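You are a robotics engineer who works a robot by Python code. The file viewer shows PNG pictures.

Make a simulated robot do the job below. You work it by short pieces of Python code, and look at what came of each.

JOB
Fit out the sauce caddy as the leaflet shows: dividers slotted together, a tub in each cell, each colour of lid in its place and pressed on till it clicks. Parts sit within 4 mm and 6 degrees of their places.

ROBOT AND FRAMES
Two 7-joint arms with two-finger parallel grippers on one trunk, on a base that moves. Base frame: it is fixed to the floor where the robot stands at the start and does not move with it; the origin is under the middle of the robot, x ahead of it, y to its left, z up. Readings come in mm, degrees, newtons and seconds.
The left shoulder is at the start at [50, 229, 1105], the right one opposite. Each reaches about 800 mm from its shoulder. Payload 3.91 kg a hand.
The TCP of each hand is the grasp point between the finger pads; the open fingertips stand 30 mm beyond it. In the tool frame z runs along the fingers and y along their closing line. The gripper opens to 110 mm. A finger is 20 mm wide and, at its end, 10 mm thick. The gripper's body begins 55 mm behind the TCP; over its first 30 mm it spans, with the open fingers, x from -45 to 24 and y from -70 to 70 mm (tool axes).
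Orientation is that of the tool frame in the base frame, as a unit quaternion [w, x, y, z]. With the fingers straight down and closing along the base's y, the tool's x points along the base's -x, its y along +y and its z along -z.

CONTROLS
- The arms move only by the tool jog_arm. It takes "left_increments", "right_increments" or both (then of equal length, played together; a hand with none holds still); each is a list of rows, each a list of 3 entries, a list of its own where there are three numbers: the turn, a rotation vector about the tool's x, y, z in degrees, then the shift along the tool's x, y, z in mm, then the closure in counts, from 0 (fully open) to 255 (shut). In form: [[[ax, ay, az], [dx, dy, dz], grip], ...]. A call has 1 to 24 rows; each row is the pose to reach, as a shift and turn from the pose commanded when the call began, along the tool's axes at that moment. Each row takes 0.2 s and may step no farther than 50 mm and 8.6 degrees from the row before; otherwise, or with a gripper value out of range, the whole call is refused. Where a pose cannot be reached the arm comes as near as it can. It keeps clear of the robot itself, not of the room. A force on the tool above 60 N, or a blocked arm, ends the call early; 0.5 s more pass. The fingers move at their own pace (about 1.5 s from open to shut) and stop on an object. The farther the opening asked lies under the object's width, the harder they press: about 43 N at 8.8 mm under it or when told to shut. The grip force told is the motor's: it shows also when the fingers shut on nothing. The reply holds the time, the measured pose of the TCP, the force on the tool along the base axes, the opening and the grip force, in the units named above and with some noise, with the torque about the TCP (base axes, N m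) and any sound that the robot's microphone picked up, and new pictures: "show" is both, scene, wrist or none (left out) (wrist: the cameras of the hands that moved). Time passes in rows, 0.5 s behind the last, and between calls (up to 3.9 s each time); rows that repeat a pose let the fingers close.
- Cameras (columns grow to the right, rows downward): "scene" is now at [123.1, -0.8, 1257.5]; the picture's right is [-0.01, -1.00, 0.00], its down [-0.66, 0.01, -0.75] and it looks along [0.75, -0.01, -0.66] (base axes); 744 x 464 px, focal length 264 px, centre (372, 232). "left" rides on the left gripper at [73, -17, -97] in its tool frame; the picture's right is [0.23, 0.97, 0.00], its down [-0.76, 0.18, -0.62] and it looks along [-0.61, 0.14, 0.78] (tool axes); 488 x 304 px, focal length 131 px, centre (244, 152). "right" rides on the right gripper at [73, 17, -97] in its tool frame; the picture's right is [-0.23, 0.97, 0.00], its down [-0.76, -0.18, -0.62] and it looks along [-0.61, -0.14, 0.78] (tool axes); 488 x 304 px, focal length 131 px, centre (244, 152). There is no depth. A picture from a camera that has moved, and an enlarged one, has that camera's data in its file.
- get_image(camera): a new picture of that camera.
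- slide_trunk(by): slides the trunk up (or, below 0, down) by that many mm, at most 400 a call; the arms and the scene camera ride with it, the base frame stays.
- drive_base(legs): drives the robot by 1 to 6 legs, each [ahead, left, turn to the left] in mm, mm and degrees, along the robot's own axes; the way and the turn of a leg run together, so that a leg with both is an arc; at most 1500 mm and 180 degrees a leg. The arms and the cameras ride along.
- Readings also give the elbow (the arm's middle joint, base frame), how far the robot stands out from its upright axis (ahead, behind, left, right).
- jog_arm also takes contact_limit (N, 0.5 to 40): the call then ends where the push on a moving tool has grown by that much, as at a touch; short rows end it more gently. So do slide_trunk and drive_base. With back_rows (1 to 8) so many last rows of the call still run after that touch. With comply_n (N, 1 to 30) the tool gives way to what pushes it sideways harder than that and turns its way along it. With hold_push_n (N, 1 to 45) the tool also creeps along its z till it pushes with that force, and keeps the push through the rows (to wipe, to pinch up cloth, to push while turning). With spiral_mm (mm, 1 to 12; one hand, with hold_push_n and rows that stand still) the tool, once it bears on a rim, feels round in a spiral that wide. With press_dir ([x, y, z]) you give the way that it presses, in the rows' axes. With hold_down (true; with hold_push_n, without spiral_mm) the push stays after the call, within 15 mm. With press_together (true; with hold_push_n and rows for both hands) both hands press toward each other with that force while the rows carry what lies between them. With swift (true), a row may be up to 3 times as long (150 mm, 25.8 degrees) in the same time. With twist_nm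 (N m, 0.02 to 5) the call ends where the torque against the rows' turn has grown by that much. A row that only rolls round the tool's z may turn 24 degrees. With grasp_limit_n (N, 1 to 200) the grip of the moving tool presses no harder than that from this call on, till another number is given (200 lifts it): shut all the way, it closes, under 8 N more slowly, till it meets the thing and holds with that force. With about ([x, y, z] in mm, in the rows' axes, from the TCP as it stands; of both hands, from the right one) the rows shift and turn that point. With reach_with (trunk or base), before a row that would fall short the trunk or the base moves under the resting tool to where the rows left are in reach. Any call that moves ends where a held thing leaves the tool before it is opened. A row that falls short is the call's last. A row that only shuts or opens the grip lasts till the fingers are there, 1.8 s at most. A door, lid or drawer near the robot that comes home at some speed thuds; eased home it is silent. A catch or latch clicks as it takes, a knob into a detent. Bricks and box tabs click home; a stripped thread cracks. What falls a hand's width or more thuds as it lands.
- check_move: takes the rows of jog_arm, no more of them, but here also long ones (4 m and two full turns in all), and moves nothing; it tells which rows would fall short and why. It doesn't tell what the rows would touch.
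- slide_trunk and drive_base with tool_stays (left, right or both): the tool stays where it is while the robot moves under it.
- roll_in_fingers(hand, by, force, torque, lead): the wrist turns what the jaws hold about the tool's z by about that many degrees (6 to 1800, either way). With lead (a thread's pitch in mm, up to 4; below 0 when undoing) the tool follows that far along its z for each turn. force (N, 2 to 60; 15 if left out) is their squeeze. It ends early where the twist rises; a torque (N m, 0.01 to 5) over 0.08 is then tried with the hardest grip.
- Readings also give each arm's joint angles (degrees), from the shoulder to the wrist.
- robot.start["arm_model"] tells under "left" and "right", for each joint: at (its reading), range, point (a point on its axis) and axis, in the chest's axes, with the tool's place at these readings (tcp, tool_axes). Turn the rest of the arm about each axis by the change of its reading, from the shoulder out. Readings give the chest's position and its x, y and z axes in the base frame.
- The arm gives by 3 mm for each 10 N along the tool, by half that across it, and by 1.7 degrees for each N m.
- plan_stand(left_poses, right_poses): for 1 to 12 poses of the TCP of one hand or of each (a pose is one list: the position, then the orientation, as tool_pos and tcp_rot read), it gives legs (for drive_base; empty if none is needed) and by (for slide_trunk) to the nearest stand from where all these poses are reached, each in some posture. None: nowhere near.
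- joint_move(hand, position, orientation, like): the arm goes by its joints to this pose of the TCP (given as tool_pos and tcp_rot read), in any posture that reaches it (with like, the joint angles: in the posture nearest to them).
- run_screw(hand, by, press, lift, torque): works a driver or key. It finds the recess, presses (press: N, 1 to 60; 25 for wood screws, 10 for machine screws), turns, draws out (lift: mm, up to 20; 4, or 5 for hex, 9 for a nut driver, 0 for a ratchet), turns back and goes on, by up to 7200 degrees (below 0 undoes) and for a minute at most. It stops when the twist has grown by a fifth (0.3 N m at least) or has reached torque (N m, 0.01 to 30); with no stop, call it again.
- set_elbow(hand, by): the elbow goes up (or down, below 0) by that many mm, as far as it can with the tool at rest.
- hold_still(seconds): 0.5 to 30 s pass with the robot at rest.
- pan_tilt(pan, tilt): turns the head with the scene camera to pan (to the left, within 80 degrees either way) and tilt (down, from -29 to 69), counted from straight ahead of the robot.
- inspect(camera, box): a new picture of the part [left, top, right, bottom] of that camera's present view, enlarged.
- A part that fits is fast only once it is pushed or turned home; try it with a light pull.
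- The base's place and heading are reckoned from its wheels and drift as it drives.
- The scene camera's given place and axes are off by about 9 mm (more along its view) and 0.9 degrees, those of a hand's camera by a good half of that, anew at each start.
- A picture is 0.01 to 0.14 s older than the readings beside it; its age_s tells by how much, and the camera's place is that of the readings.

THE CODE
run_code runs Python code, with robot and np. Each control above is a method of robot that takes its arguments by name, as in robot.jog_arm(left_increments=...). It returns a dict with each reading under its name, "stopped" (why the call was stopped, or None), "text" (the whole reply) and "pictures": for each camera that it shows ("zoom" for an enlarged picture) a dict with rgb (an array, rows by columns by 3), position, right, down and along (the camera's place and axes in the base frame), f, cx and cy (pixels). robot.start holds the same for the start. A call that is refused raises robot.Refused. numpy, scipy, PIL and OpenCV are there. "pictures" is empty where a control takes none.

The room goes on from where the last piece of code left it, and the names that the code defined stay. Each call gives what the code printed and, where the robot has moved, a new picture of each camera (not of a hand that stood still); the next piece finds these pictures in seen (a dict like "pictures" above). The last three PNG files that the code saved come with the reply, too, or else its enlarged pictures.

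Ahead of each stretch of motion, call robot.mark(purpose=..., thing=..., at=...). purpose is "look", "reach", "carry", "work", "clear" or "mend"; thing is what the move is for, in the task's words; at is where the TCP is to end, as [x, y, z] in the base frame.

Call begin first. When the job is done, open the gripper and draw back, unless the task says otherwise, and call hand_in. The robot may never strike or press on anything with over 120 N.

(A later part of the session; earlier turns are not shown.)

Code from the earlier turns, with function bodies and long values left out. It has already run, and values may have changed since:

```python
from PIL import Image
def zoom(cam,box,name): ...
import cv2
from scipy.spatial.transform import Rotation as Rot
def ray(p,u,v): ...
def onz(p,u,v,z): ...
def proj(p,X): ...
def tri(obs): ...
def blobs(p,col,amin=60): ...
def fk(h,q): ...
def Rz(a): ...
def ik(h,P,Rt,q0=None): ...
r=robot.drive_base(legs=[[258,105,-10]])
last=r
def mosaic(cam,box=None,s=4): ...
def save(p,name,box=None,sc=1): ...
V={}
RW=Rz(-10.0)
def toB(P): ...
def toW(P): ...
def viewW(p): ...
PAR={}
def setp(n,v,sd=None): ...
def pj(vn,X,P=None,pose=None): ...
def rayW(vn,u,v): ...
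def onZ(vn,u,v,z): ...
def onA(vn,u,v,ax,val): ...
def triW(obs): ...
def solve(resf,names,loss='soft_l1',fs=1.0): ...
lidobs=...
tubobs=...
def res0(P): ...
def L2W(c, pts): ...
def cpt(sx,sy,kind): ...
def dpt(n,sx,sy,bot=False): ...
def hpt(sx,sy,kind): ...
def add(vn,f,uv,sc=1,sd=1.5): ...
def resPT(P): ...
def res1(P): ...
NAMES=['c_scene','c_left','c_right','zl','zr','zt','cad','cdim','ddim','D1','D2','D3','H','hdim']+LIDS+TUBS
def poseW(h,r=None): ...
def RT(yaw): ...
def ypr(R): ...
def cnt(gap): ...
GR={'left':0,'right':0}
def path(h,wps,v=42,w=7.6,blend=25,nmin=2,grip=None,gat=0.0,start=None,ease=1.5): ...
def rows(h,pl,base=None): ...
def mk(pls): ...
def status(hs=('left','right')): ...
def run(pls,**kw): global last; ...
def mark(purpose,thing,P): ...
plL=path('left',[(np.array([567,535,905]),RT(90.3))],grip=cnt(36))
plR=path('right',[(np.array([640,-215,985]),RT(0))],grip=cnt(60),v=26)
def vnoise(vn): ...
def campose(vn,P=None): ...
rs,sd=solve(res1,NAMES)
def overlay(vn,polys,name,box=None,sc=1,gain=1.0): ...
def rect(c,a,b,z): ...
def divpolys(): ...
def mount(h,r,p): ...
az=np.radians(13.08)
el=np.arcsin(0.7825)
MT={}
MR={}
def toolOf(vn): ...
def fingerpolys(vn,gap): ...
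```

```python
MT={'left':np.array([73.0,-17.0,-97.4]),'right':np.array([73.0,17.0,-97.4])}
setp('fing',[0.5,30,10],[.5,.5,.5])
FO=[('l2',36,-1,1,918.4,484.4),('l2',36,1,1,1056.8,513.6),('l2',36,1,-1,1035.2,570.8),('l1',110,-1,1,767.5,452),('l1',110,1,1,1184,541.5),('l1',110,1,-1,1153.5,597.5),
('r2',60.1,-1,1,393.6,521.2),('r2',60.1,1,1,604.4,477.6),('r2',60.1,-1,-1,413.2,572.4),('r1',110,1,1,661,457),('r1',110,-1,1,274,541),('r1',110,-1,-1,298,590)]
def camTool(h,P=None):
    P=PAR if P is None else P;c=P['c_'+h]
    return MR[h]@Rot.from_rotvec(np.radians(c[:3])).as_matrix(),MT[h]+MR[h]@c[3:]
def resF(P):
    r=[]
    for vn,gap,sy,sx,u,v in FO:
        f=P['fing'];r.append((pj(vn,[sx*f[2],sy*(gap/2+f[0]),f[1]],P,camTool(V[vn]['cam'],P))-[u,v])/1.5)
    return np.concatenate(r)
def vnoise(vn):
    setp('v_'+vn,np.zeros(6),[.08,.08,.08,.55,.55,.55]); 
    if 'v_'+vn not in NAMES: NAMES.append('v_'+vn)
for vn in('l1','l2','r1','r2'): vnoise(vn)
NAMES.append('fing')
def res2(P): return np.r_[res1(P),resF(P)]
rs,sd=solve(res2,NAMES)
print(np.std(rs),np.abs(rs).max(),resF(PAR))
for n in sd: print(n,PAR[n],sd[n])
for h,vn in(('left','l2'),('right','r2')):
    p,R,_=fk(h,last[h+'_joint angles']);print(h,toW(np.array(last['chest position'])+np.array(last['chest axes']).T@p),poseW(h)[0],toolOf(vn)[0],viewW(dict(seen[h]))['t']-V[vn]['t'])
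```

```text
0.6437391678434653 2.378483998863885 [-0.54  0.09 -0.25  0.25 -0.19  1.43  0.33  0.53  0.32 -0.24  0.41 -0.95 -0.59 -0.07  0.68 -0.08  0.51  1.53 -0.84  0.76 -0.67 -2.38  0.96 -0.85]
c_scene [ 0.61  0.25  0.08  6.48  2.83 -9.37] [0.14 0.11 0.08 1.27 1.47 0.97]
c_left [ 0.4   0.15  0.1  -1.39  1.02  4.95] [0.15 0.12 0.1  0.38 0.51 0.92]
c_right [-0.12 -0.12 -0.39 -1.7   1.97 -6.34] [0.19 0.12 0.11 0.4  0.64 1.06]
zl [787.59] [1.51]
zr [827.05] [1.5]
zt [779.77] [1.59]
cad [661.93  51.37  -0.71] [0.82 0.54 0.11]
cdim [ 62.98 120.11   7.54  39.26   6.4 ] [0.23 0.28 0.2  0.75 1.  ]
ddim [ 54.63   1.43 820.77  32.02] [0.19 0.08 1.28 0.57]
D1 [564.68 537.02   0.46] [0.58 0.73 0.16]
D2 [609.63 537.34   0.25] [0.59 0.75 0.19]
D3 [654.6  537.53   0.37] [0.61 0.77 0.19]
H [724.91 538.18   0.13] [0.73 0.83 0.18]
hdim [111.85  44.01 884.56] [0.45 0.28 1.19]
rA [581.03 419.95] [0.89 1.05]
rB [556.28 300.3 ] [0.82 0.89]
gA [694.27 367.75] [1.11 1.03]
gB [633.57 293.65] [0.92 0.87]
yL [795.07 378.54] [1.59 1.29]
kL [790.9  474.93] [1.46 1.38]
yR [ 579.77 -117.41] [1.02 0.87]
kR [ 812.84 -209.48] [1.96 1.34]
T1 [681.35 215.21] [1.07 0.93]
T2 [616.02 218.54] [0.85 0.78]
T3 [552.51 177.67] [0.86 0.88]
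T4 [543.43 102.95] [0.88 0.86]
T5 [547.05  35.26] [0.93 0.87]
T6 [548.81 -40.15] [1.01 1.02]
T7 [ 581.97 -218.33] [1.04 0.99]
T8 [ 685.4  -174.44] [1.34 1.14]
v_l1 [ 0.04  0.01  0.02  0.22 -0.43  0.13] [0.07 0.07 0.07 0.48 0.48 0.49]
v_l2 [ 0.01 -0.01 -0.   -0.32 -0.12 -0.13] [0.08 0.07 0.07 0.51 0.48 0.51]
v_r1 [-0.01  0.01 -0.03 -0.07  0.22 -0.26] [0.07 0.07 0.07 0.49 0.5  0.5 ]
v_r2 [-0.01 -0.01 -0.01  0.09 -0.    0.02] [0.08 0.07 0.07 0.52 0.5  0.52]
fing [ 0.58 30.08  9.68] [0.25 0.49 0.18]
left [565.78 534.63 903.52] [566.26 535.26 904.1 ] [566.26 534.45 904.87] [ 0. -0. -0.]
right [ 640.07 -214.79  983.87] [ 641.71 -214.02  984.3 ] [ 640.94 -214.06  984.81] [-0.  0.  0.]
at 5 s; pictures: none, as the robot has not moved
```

```python
def blendp(a,b,w):
    return a[0]*(1-w)+b[0]*w, Rot.from_rotvec(Rot.from_matrix(b[1]@a[1].T).as_rotvec()*w).as_matrix()@a[1]
EST={'left':blendp(poseW('left'),toolOf('l2'),.5),'right':blendp(poseW('right'),toolOf('r2'),.5)}
EST['left']=blendp(EST['left'],(np.array([566.9,534.2,905.]),RT(90.3)),.3)
EST['right']=blendp(EST['right'],(np.array([640,-215,985.]),RT(0)),.3)
_path=path;_rows=rows
def path(h,wps,start=None,**kw): return _path(h,wps,start=EST[h] if start is None else start,**kw)
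def rows(h,pl,base=None): return _rows(h,pl,EST[h] if base is None else base)
def run(pls,wm=.35,**kw):
    global last
    last=robot.jog_arm(**mk(pls),**kw)
    for h,p in pls.items():
        GR[h]=int(p[-1][2]);m=poseW(h)
        if last['stopped'] is None and np.linalg.norm(m[0]-p[-1][0])<4 and not any(k in kw for k in('hold_push_n','comply_n')): EST[h]=blendp(p[-1][:2],m,wm)
        else: EST[h]=m
    status(list(pls));return last
def hold(pl,n,g=None): return pl+[(pl[-1][0],pl[-1][1],pl[-1][2] if g is None else g)]*n
def end(pl): return pl[-1][:2]
A=np.array
tg=A([564.7,537.0,833.5])
mark('reach','first cross divider',tg)
pl=path('left',[(tg+[0,0,25],RT(90.4),25),(tg,RT(90.4),14)],grip=cnt(24),blend=10)
pl=hold(pl,1,255)
print(len(pl))
run({'left':pl})
V['l3']=viewW(mosaic('left',[130,10,370,200],4))
save(V['l3'],'a.png')
```

```text
7
left W [565.35 536.93 835.5 ] yaw/tilt [90.18 -0.18  0.15] gap 2.0 gf 42.7 F [-0.49 -0.7   0.9 ] T [-0.02  0.01  0.02]
   {'stopped': None, 't': 7.7, "left joints allow a turn about the tool's z of": [110.0, -230.0], 'chest position': [268.6, 79.8, 1105.4]}
at 8 s; pictures: scene, left, a.png
```

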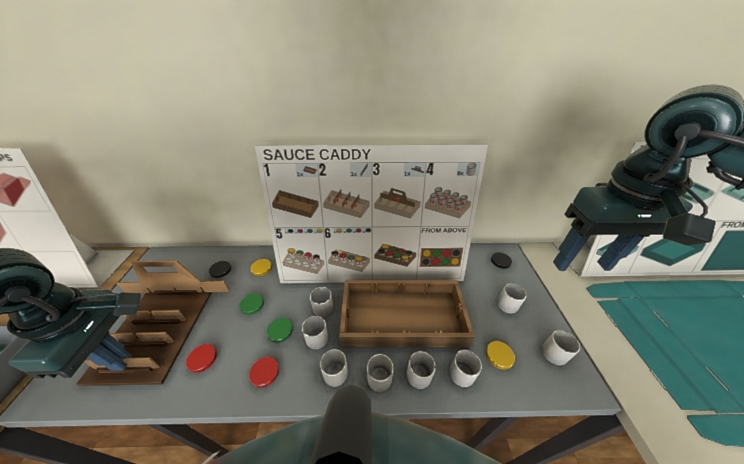

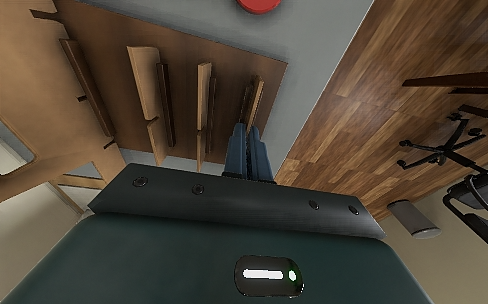

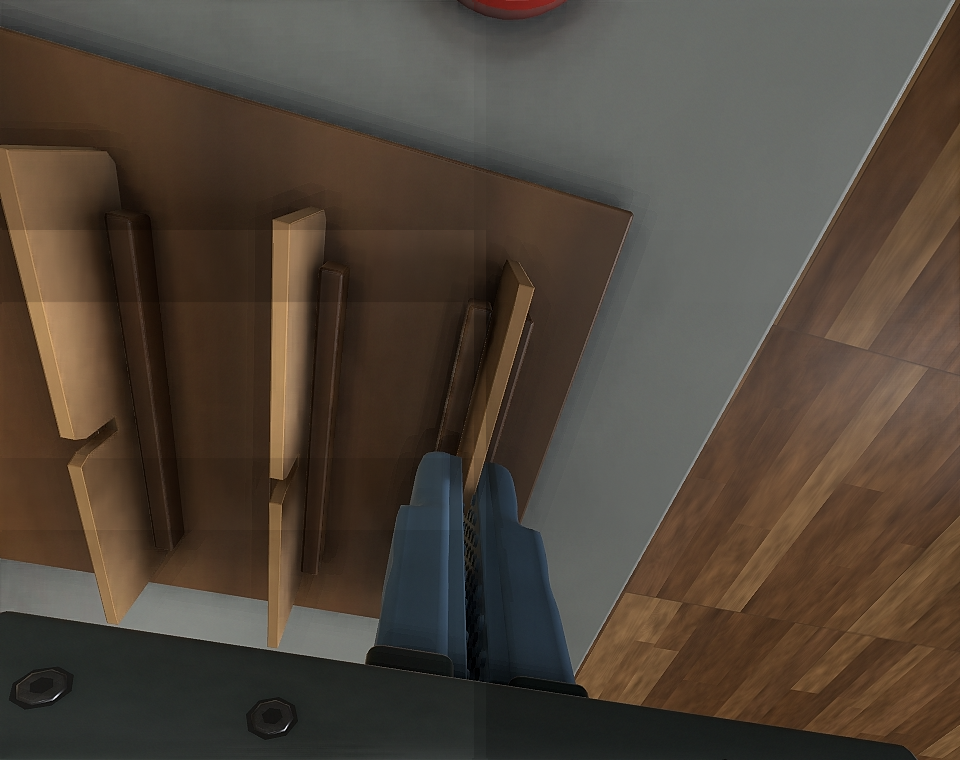

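```python
vnoise('l3')
for n,l in dict(D3=[(-1,-1,7,147),(1,1,107,622),(-1,1,119,625)],D2=[(1,-1,273,219),(-1,-1,288,222),(1,1,268,646),(-1,1,277,647)],D1=[(1,-1,520,283),(-1,-1,534,287)]).items():
    for sx,sy,u,v in l: add('l3',dpt(n,sx,sy),(u,v))
rs,sd=solve(res2,NAMES)
for n in('c_left','zt','cad','cdim','ddim','D1','D2','D3','v_l2','v_l3'): print(n,PAR[n],sd[n])
print(toolOf('l3')[0],ypr(toolOf('l3')[1]))
def W2L(c,P): return (np.asarray(P,float)-[c[0],c[1],0])@Rz(c[2])
ztop=PAR['zt'][0]+PAR['cdim'][3]
for uv in [(413,90),(689,90),(966,90),(418,591),(741,591),(1064,591),(130,314),(1300,314),(398,90),(430,90),(385,90),(442,90)]: print(uv,W2L(PAR['cad'],onZ('s1c',uv[0]/1.7,uv[1]/1.7,ztop)))
EST['left']=blendp(EST['left'],toolOf('l3'),.25)
p0=EST['left'][0];print(p0)
hv=L2W(PAR['cad'],[0,-57,875])
pl=path('left',[(p0+[0,0,30],EST['left'][1],16),(p0+[0,-5,75],EST['left'][1],30),(hv+[0,40,35],RT(-0.7),44),(hv,RT(-0.7),22)],blend=[5,35,25])
print(len(pl),robot.check_move(**mk({'left':pl}))['text'])
```

```text
c_left [ 0.46  0.18  0.11 -1.49  1.18  4.94] [0.13 0.12 0.1  0.36 0.49 0.89]
zt [779.75] [1.57]
cad [661.69  51.34  -0.67] [0.8  0.52 0.1 ]
cdim [ 62.97 120.09   7.54  39.26   6.37] [0.22 0.28 0.2  0.75 1.  ]
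ddim [ 54.68   1.41 820.69  32.03] [0.17 0.06 1.13 0.58]
D1 [564.19 537.03   0.5 ] [0.45 0.62 0.16]
D2 [609.16 537.34   0.34] [0.45 0.64 0.16]
D3 [654.02 537.5    0.41] [0.48 0.66 0.17]
v_l2 [ 0.    0.01  0.01  0.05 -0.06 -0.02] [0.07 0.07 0.07 0.41 0.41 0.41]
v_l3 [ 0.01 -0.03  0.01 -0.44  0.   -0.11] [0.08 0.07 0.07 0.41 0.4  0.43]
[563.91 536.2  835.39] [90.25 -0.16  0.04]
(413, 90) [ 54.95  57.16 819.01]
(689, 90) [ 54.99   0.11 819.01]
(966, 90) [ 55.03 -57.17 819.01]
(418, 591) [-55.37  57.14 819.01]
(741, 591) [-55.35   0.45 819.01]
(1064, 591) [-55.33 -56.27 819.01]
(130, 314) [  1.11 111.75 819.01]
(1300, 314) [   1.23 -112.35  819.01]
(398, 90) [ 54.95  60.26 819.01]
(430, 90) [ 54.95  53.65 819.01]
(385, 90) [ 54.94  62.95 819.01]
(442, 90) [ 54.95  51.17 819.01]
[564.67 536.78 834.5 ]
20 every row is in reach
at 8 s; pictures: scene
```

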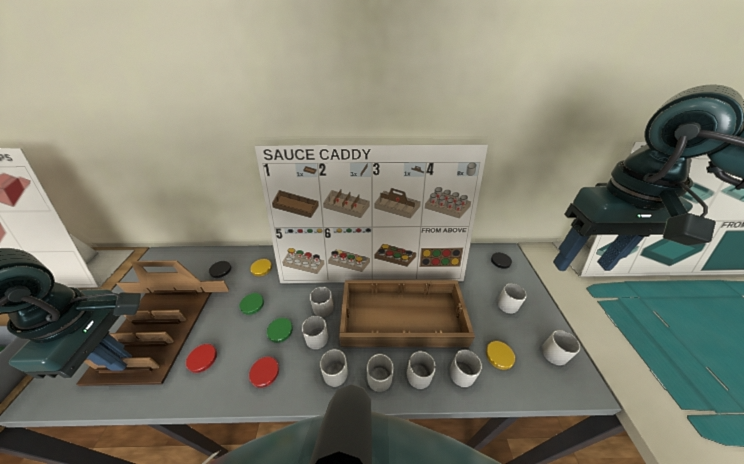

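```python
mark('carry','first cross divider',hv)
run({'left':pl})
V['l4']=viewW(mosaic('left',[60,0,380,190],4))
V['r4']=viewW(mosaic('right',[300,0,488,130],5))
V['s4']=viewW(mosaic('scene',[334,274,480,351],6))
save(V['l4'],'a.png');save(V['r4'],'b.png');save(V['s4'],'c.png',sc=1.7)
```

```text
left W [661.46  -5.22 872.3 ] yaw/tilt [-0.67 -0.02  0.23] gap 2.0 gf 42.4 F [0.32 0.46 0.3 ] T [0.02 0.   0.02]
   {'stopped': None, 't': 12.1, "left joints allow a turn about the tool's z of": [70.0, -270.0], 'chest position': [268.6, 79.9, 1107.1]}
at 12 s; pictures: scene, left, a.png, b.png, c.png
```

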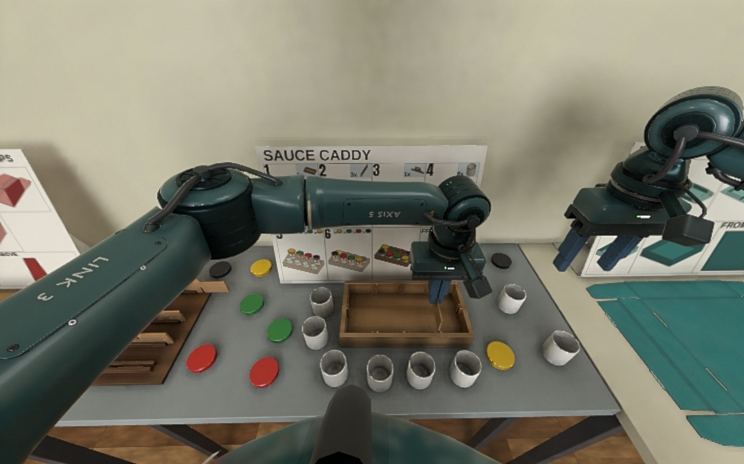

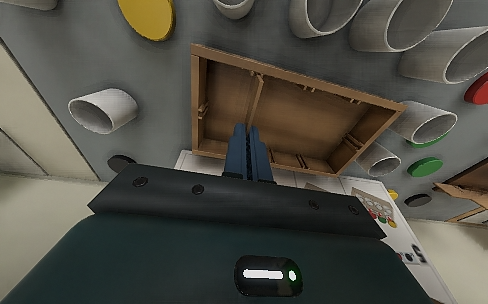

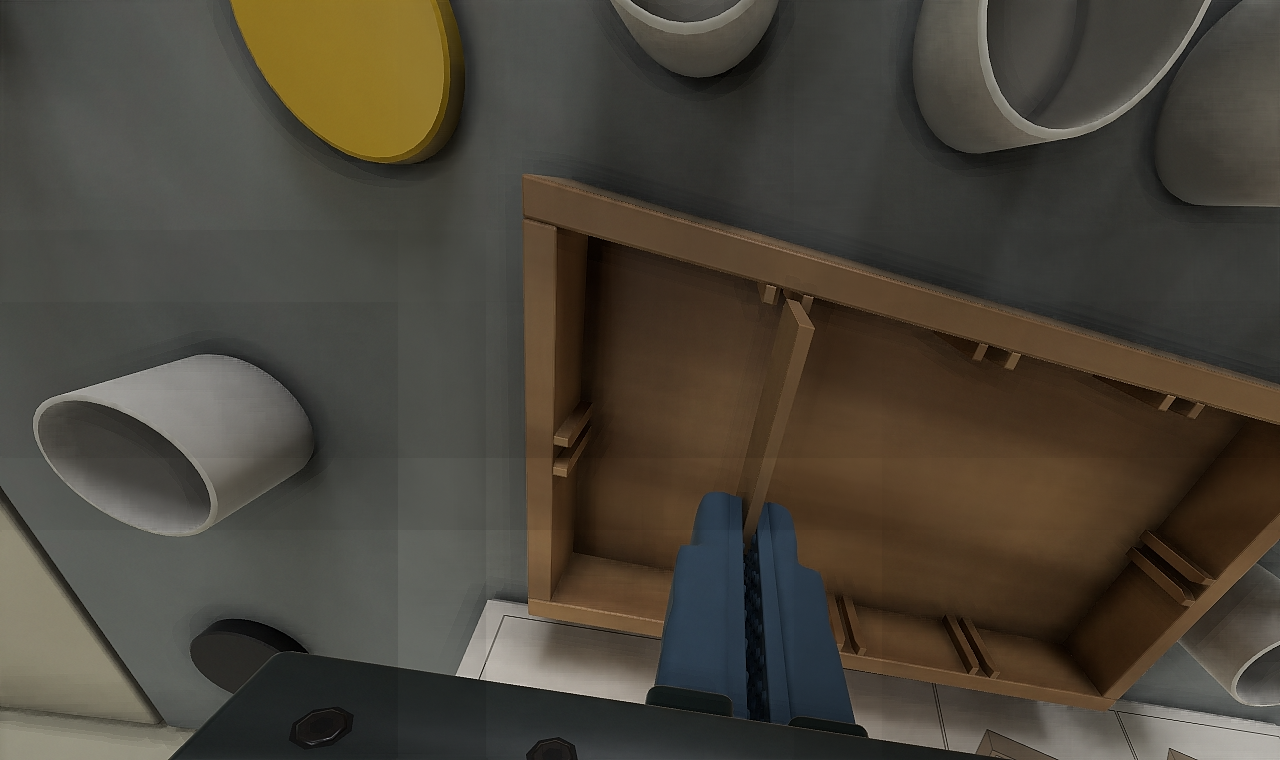

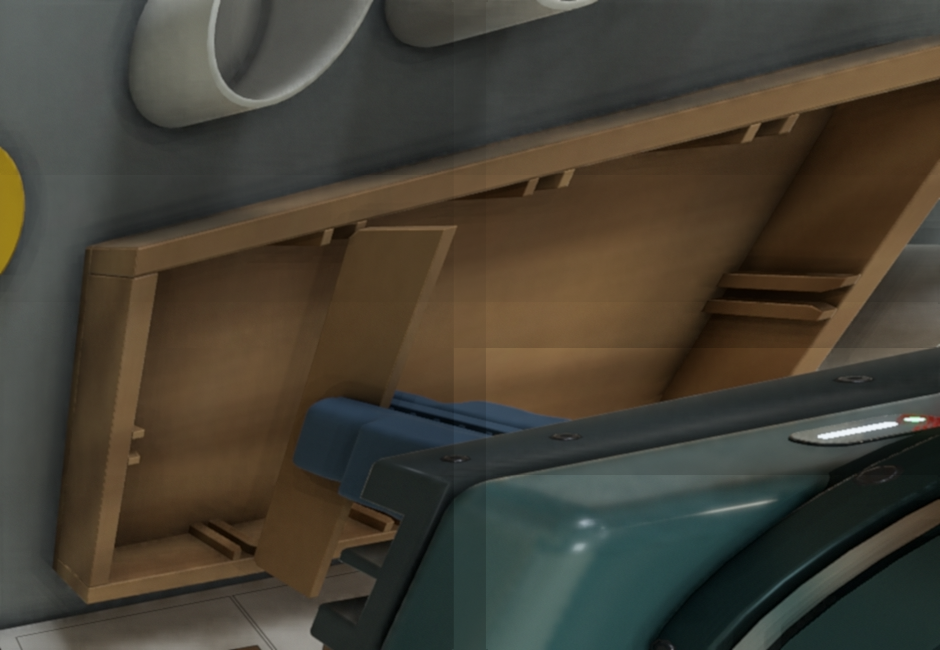

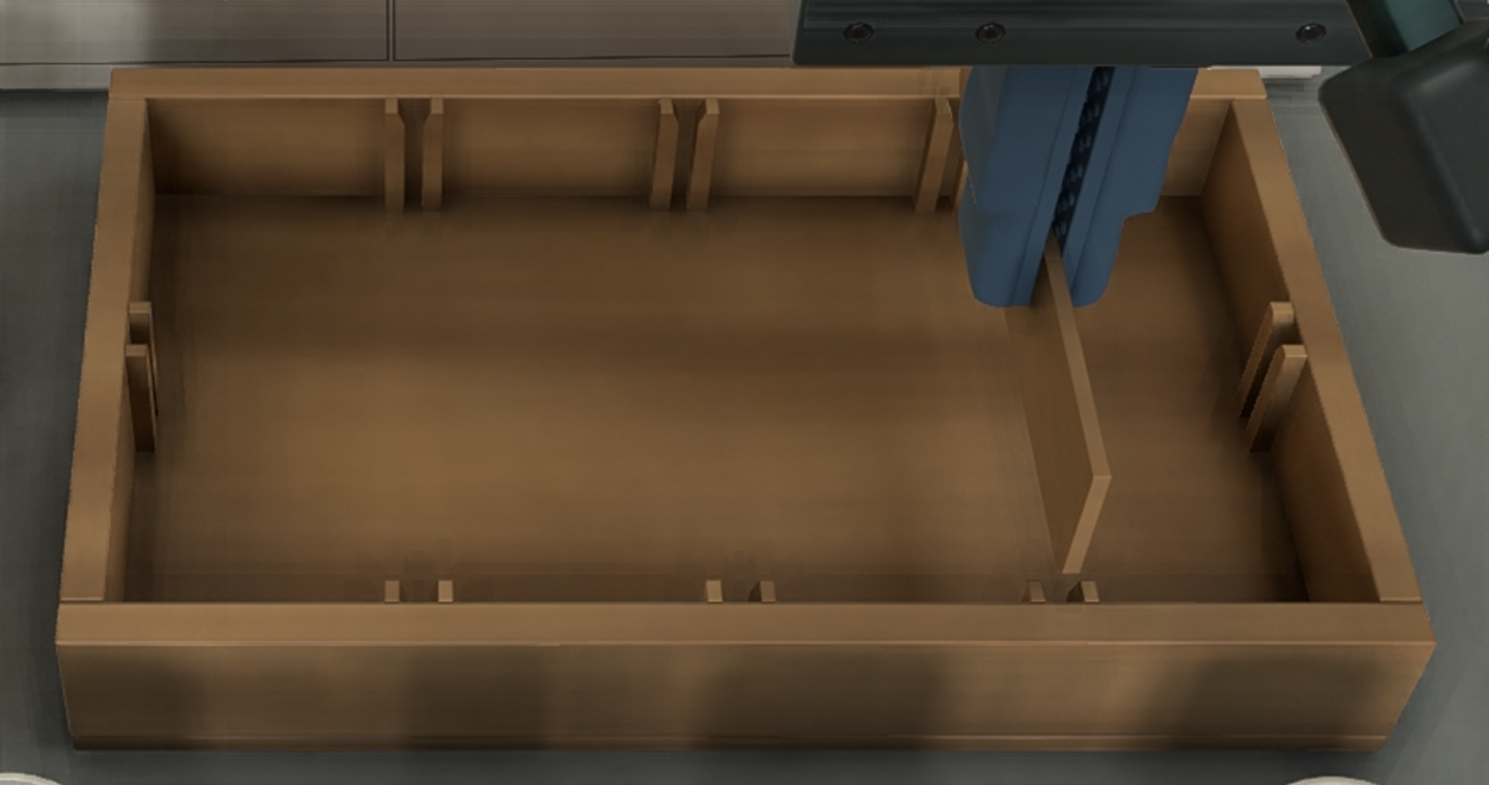

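```python
for vn in('l4','r4'): vnoise(vn)
setp('v_s4',np.zeros(6),[.15,.15,.15,1,1,1]);NAMES.append('v_s4')
for sx,sy,k,u,v in [(-1,-1,'o',524,175),(-1,-1,'i',557,226),(1,-1,'o',528,613),(1,-1,'i',551,600),(1,1,'o',1112,710),(1,1,'i',1104,695)]: add('l4',cpt(sx,sy,k),(u,v))
for sx,sy,k,u,v in [(-1,-1,'o',137,249),(-1,-1,'i',158,271),(1,-1,'o',87,603),(1,-1,'i',109,583)]: add('r4',cpt(sx,sy,k),(u,v),sd=2)
for sx,sy,k,u,v in [(1,1,'o',112,69),(1,-1,'o',1259,70),(-1,-1,'o',1435,642),(-1,1,'o',56,644),(1,1,'i',145,98),(1,-1,'i',1232,99),(-1,-1,'i',1382,602),(-1,1,'i',103,601)]: add('s4',cpt(sx,sy,k),(u,v),1.7)
setp('HD4',[661,-5.5,858,0,0,-.7],[5,5,5,1,2,2]);setp('cham',3,1.5);NAMES+=['HD4','cham']
def held(n,sx,sy,bot=0):
    def f(P):
        a,t,z,h=P['ddim'];q=P[n]
        return q[:3]+Rot.from_rotvec(np.radians(q[3:])).apply([sx*a,sy*t,-(h-P['cham'][0])*bot])
    return f
for vn,sc,l in [('l4',1,[(-1,-1,0,799,324),(-1,1,0,814,327),(-1,-1,1,786,299),(-1,1,1,800,302)]),('r4',1,[(-1,-1,0,442,229),(-1,1,0,457,226),(-1,-1,1,356,231),(1,-1,0,308,597),(1,1,0,317,596)]),('s4',1.7,[(-1,1,0,1094,477),(-1,-1,0,1110,477),(-1,1,1,1063,572),(-1,-1,1,1078,572)])]:
    for sx,sy,b,u,v in l: add(vn,held('HD4',sx,sy,b),(u,v),sc)
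rs,sd=solve(res2,NAMES)
for n in('c_left','c_right','c_scene','zt','cad','cdim','ddim','HD4','cham','v_l4','v_r4','v_s4'): print(n,PAR[n],sd[n])
print(resPT(PAR)[-62:])
print('held in caddy frame',W2L(PAR['cad'],PAR['HD4'][:3]),PAR['HD4'][5]-PAR['cad'][2])
print(toolOf('l4')[0],ypr(toolOf('l4')[1]),EST['left'][0],ypr(EST['left'][1]))
def cadpolys(c=None):
    c=PAR['cad'] if c is None else c
    a,b,w,h,fl=PAR['cdim'];z=PAR['zt'][0]+h
    o=[rect(c,a,b,z),rect(c,a-w,b-w,z)]
    for y in(-57,0,57):
        for s in(1,-1):
            for t in(1,-1): o.append(L2W(c,[[s*(a-w),y+t*3.4,z],[s*(a-w-4),y+t*3.4,z],[s*(a-w-4),y+t*6,z],[s*(a-w),y+t*6,z]]))
    return o
q=PAR['HD4'];a,t,z,h=PAR['ddim']
def dbox(q,dz=0): return q[:3]+Rot.from_rotvec(np.radians(q[3:])).apply([[a,t,dz],[a,-t,dz],[-a,-t,dz],[-a,t,dz],[a,t,dz]])
overlay('l4',cadpolys()+[dbox(q),dbox(q,ztop-q[2])],'a.png',[500,150,1280,730],2,1.5)
overlay('r4',cadpolys()+[dbox(q),dbox(q,ztop-q[2])],'b.png',[50,150,650,620],2,1.5)
```

```text
c_left [ 0.48  0.13  0.14 -1.38  1.21  4.89] [0.12 0.1  0.09 0.3  0.47 0.85]
c_right [-0.07 -0.06 -0.42 -1.83  2.08 -6.18] [0.16 0.11 0.09 0.38 0.57 0.97]
c_scene [ 0.48  0.21  0.05  6.82  1.75 -9.1 ] [0.13 0.09 0.06 1.03 1.25 0.83]
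zt [779.83] [1.33]
cad [661.59  51.36  -0.64] [0.55 0.39 0.08]
cdim [ 62.8  120.08   7.53  39.4    6.54] [0.17 0.23 0.13 0.75 0.97]
ddim [ 54.66   1.44 820.81  32.49] [0.15 0.06 1.07 0.53]
HD4 [661.66  -5.64 857.85   0.14  -0.15  -0.76] [0.58 0.48 1.15 0.44 0.35 0.35]
cham [1.5] [0.71]
v_l4 [ 0.01 -0.04  0.02 -0.12 -0.11 -0.16] [0.07 0.07 0.07 0.4  0.43 0.46]
v_r4 [0.01 0.01 0.01 0.13 0.01 0.01] [0.07 0.07 0.07 0.46 0.46 0.48]
v_s4 [-0.01 -0.   -0.02  0.11 -0.15  0.08] [0.09 0.08 0.08 0.79 0.79 0.68]
[-0.69 -0.41  0.38 -0.2   0.98  0.1   0.04  0.45 -2.86  0.14 -0.17  0.55  0.34 -0.18  0.01 -0.07  0.23 -0.25 -0.45  0.1  -0.15  0.27 -0.15  0.12
  0.7   0.12  0.   -0.73  0.08  0.21 -0.28  0.03 -0.26 -0.2  -0.08  0.13  0.43 -0.44  0.19  0.16  0.29 -0.01 -1.21  0.12  0.45  0.14 -1.59  0.23
  0.6  -0.12  0.2   0.15 -0.15 -0.18 -0.16 -0.07  0.31 -0.05 -0.26  0.03  0.31  0.05]
held in caddy frame [  0.71 -57.   857.85] -0.12073432694608532
[660.91  -5.39 873.15] [-0.61  0.    0.15] [661.17  -5.5  874.05] [-0.69 -0.01  0.08]
at 12 s; pictures: a.png, b.png
```

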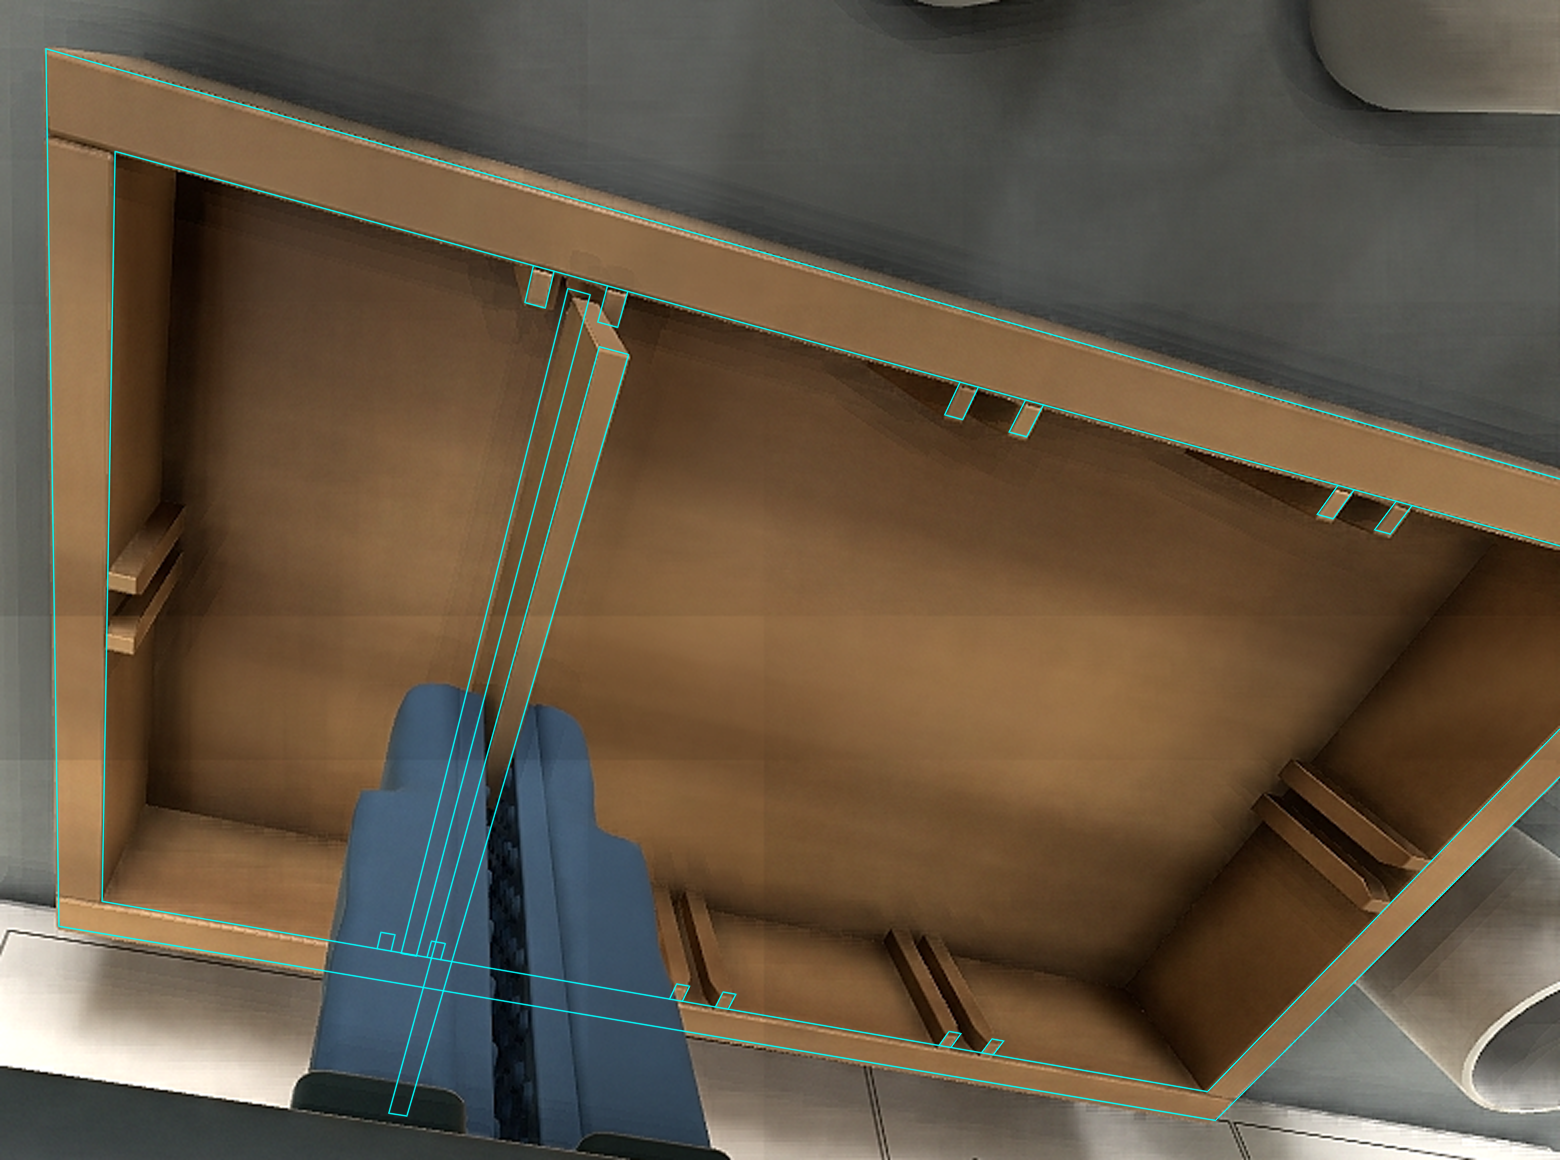

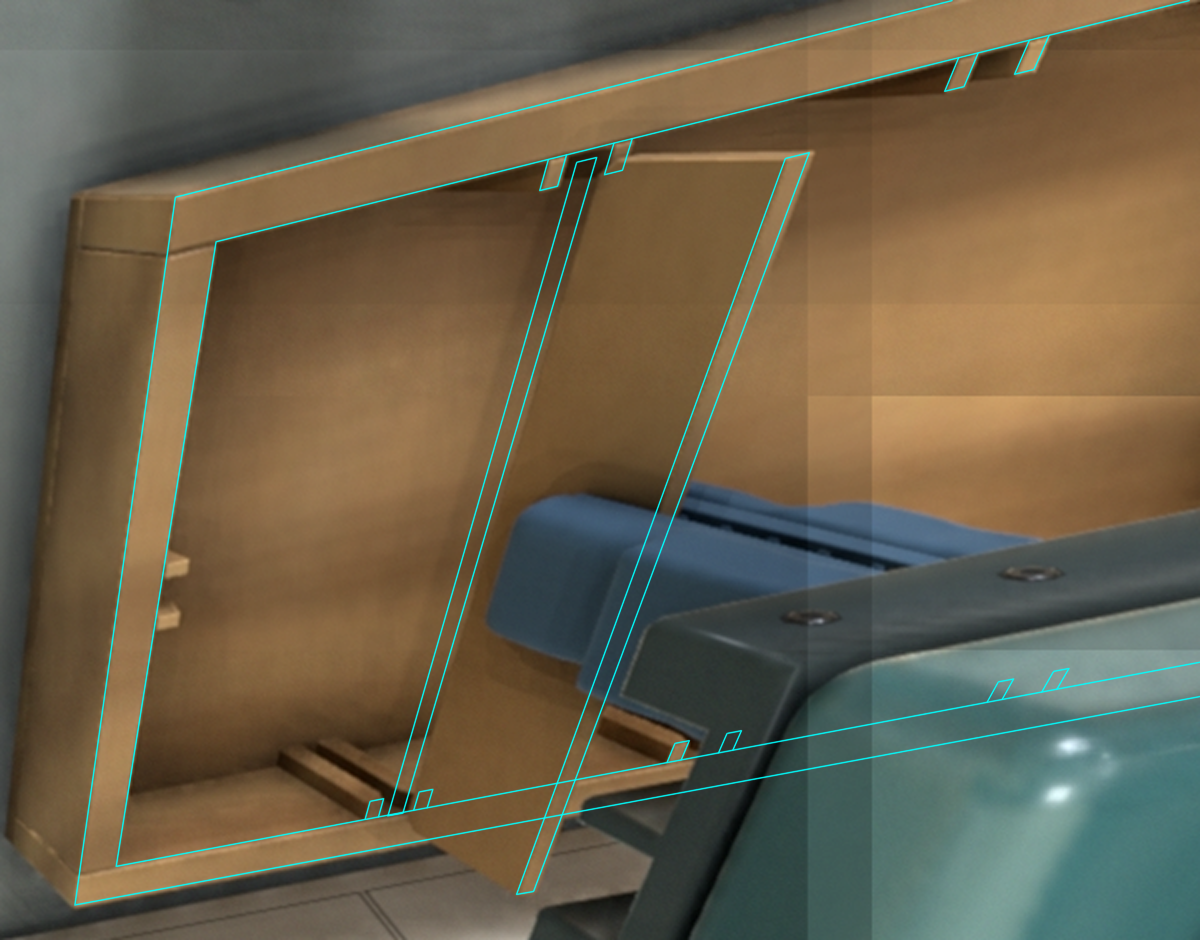

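```python
p0,Rc=EST['left']
tg=p0+[-0.7,0,-40.5]
mark('carry','first cross divider',tg)
pl=path('left',[(p0+[-0.7,0,-5],RT(-.6),5),(tg,RT(-.6),5)],blend=1,ease=0.5)
print(len(pl))
run({'left':pl},contact_limit=7)
print(last['text'])
```

```text
9
left W [662.87  -3.45 834.7 ] yaw/tilt [-0.67 -0.02  0.23] gap 2.0 gf 42.7 F [0.3  0.05 0.3 ] T [0.03 0.01 0.  ]
   {'stopped': None, 't': 14.3, "left joints allow a turn about the tool's z of": [70.0, -270.0], 'chest position': [268.6, 79.8, 1107.0]}
t: 14.3
left_tool_pos: [652.2, -118.5, 834.7]
left_tcp_rot: [0.0, 0.093, 0.996, 0.002]
left_wrist_force: [0.3, 0.0, 0.3]
left_wrist_torque: [0.03, 0.0, 0.0]
left_finger_gap: 2.0
left_finger_force: 42.7
left_joint angles: [84.0, -9.3, -98.7, 72.0, -93.3, 81.0, -98.6]
left_elbow: [644.7, 175.5, 1074.5]
right_tool_pos: [595.0, -321.9, 984.4]
right_tcp_rot: [-0.001, 0.088, 0.996, 0.0]
right_wrist_force: [0.0, -0.3, 1.1]
right_wrist_torque: [0.01, 0.03, 0.0]
right_finger_gap: 60.2
right_finger_force: 0.0
right_joint angles: [99.1, 73.7, -87.6, 114.6, -82.9, 99.1, -138.4]
right_elbow: [328.3, -459.1, 1128.0]
left joints allow a turn about the tool's z of: [70.0, -270.0]
trunk travel left (down, up): [-325.0, 178.0]
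robot x, y, heading: [267.6, 79.1, -10.1]
stands out: [457.0, 295.0, 295.0, 584.0]
chest position: [268.6, 79.8, 1107.0]
chest axes: [[0.9848, -0.1738, 0.0], [0.1738, 0.9848, 0.0], [0.0, 0.0, 1.0]]
head pan, tilt: [-0.5, 41.1]
at 14 s; pictures: scene, left
```

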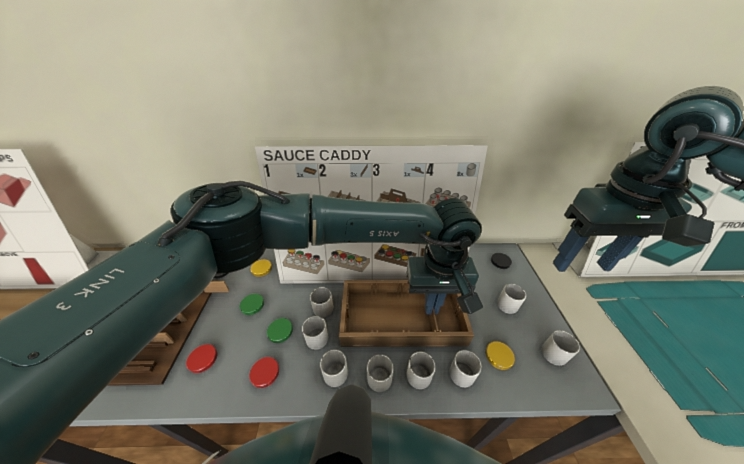

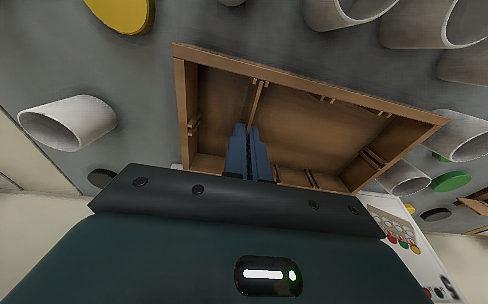

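```python
V['l5']=viewW(mosaic('left',[160,30,460,200],4))
V['s5']=viewW(mosaic('scene',[334,274,480,351],6))
save(V['l5'],'a.png');save(V['s5'],'c.png',sc=1.7)
print(toolOf('l5')[0],ypr(toolOf('l5')[1]))
def fkW(h):
    p,R,_=fk(h,last[h+'_joint angles']);C=np.array(last['chest axes']).T;return toW(np.array(last['chest position'])+C@p),RW.T@C@R
print(fkW('left')[0],ypr(fkW('left')[1]))
```

```text
[662.2   -4.58 834.73] [-0.63  0.07  0.11]
[662.18  -5.19 833.4 ] [-0.62 -0.03  0.16]
at 14 s; pictures: a.png, c.png
```

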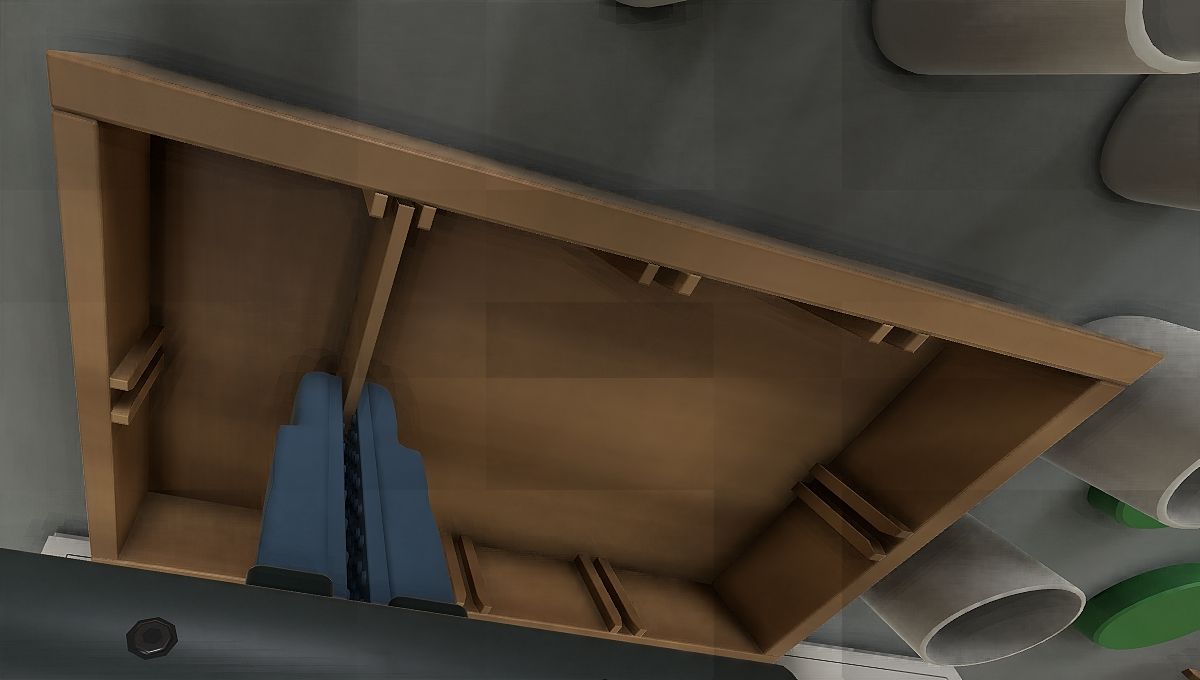

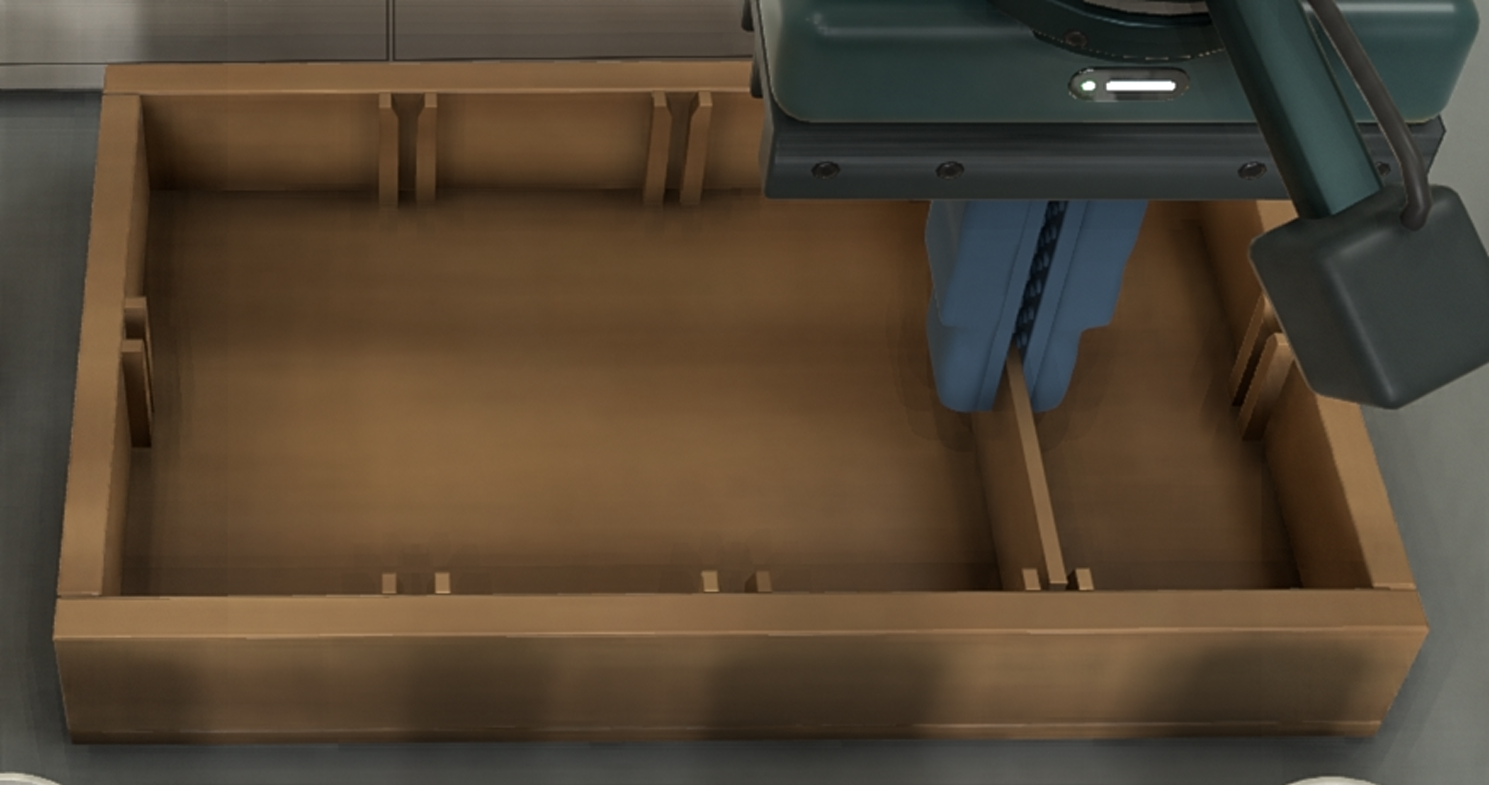

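```python
def cptn(n,sx,sy,kind):
    def f(P):
        a,b,w,h,fl=P['cdim'];zt=P['zt'][0]
        loc={'o':[sx*a,sy*b,zt+h],'i':[sx*(a-w),sy*(b-w),zt+h],'b':[sx*a,sy*b,zt],'f':[sx*(a-w),sy*(b-w),zt+fl]}[kind]
        return L2W(P[n],loc)
    return f
setp('cad5',PAR['cad']);NAMES.append('cad5');vnoise('l5');V['s5']['link']='s4'
for sx,sy,k,u,v in [(-1,-1,'o',47,50),(-1,-1,'i',98,121),(1,-1,'i',118,560),(-1,1,'o',1165,355),(-1,1,'i',1099,379),(1,-1,'f',150,491),(1,1,'f',714,583)]: add('l5',cptn('cad5',sx,sy,k),(u,v))
for sx,sy,k,u,v in [(1,1,'o',107,65),(-1,-1,'o',1428,629),(-1,1,'o',53,639),(1,1,'i',139,94),(-1,-1,'i',1375,589),(-1,1,'i',101,595)]: add('s5',cptn('cad5',sx,sy,k),(u,v),1.7)
setp('HD5',[662,-5,819,0,0,-.7],[5,5,5,1,1,1]);NAMES.append('HD5')
for vn,sc,l in [('l5',1,[(-1,-1,0,399,204),(-1,1,0,414,208)]),('s5',1.7,[(-1,1,0,1050,584),(-1,-1,0,1067,584)])]:
    for sx,sy,b,u,v in l: add(vn,held('HD5',sx,sy,b),(u,v),sc)
rs,sd=solve(res2,NAMES)
for n in('c_left','zt','cad','cad5','cdim','ddim','HD4','HD5','v_l5'): print(n,PAR[n],sd[n])
print(resPT(PAR)[-34:])
def intool(vn,q):
    P,R=toolOf(vn);return R.T@(q[:3]-P)
print(intool('l4',PAR['HD4']),intool('l5',PAR['HD5']))
```

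```text
c_left [ 0.5   0.17  0.17 -1.52  1.27  5.03] [0.11 0.08 0.08 0.27 0.46 0.83]
zt [779.44] [1.24]
cad [661.63  51.46  -0.64] [0.5  0.36 0.08]
cad5 [663.33  52.29  -0.28] [0.53 0.39 0.11]
cdim [ 62.86 120.15   7.63  39.33   6.47] [0.15 0.22 0.1  0.74 0.86]
ddim [ 54.68   1.44 820.6   32.54] [0.14 0.05 1.03 0.54]
HD4 [661.74  -5.56 857.46   0.16  -0.13  -0.77] [0.54 0.45 1.06 0.44 0.35 0.35]
HD5 [663.41  -4.81 819.41   0.     0.02  -0.71] [0.6  1.   1.54 1.   0.98 0.97]
v_l5 [-0.01  0.01  0.02 -0.22  0.22 -0.26] [0.08 0.07 0.07 0.38 0.39 0.4 ]
[-0.15  0.96  0.22 -0.49  0.11 -0.46 -0.23  0.25  1.73 -0.12 -1.03  0.08 -1.39  0.35 -0.55  0.33  0.73  0.17  0.1  -0.64  0.3   0.31 -0.46 -0.13
 -0.25  0.34  0.07 -0.05 -0.16 -0.12  0.03 -0.1  -0.24 -0.09]
[-0.83 -0.2  15.69] [-1.19 -0.25 15.32]
at 14 s; pictures: none, as the robot has not moved
```

```python
LOG=[]
_run=run
def run(pls,**kw):
    r=_run(pls,**kw)
    for h,p in pls.items():
        f=fkW(h);LOG.append(dict(h=h,tg=p[-1][0],m=poseW(h)[0],fk=f[0],q=last[h+'_joint angles']))
        print('   target',p[-1][0],'meas-tg',poseW(h)[0]-p[-1][0],'fk-tg',f[0]-p[-1][0],'fk ypr',ypr(f[1]))
    return r
p0,Rc=EST['left'];print(p0)
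pl=[(p0+[0,0,-1.2],Rc,255),(p0+[0,0,-1.2],Rc,cnt(24))]
GR['left']=cnt(24)
mark('clear','first cross divider',p0+[0,0,40])
d2=np.r_[PAR['D2'][:2],833.5]
pl+=path('left',[(p0+[0,0,55],Rc,28),(d2+[0,-30,58],RT(90.3),46),(d2+[0,0,32],RT(90.3),22)],blend=[22,20],start=end(pl),ease=1.2)
print(len(pl))
for p,R,g in pl: print(p,ypr(R)[0])
```

```text
[661.31  -4.78 833.96]
19
[661.31  -4.78 832.76] -0.6241028251559105
[661.31  -4.78 832.76] -0.6241028251559105
[661.31  -4.78 844.47] -0.6241028251559105
[661.28  -4.46 871.85] -0.5672894226949143
[659.    17.88 889.07] 3.397948196137019
[654.71  60.01 889.28] 10.877580165092045
[650.42 102.15 889.49] 18.35721259646173
[646.12 144.29 889.7 ] 25.83684548744823
[641.83 186.42 889.91] 33.316478784889846
[637.54 228.56 890.11] 40.79611239306226
[633.24 270.7  890.32] 48.275746184620026
[628.95 312.83 890.53] 55.755380013861355
[624.66 354.97 890.74] 63.235013731337496
[620.36 397.11 890.95] 70.714647198737
[616.07 439.24 891.16] 78.19428030295386
[611.78 481.38 891.37] 85.67391296830722
[609.3  513.   885.12] 89.98235233733496
[609.12 530.76 871.29] 90.29999999999998
[609.12 537.44 865.5 ] 90.29999999999998
at 14 s; pictures: none, as the robot has not moved
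```

```python
robot.mark(purpose='reach',thing='second cross divider (after letting go of the first)',at=[float(a) for a in toB(pl[-1][0])])
run({'left':pl})
V['l6']=viewW(mosaic('left',[170,30,292,180],4))
V['s6']=viewW(mosaic('scene',[334,274,480,351],6))
overlay('l6',divpolys()[1:],'a.png',None,2,1.3);save(V['s6'],'c.png',sc=1.7)
print(toolOf('l6')[0],ypr(toolOf('l6')[1]))
```

```text
left W [608.42 539.75 864.5 ] yaw/tilt [90.34  0.09 -0.07] gap 24.0 gf 0.0 F [0.87 0.25 0.  ] T [ 0.02 -0.03  0.  ]
   {'stopped': None, 't': 18.9, "left joints allow a turn about the tool's z of": [110.0, -230.0], 'chest position': [270.0, 79.4, 1109.4]}
   target [609.12 537.44 865.5 ] meas-tg [-0.7   2.31 -1.  ] fk-tg [ 0.76  1.37 -0.38] fk ypr [90.33 -0.02 -0.12]
[608.38 539.23 864.91] [90.4   0.05 -0.06]
at 19 s; pictures: scene, left, a.png, c.png
```

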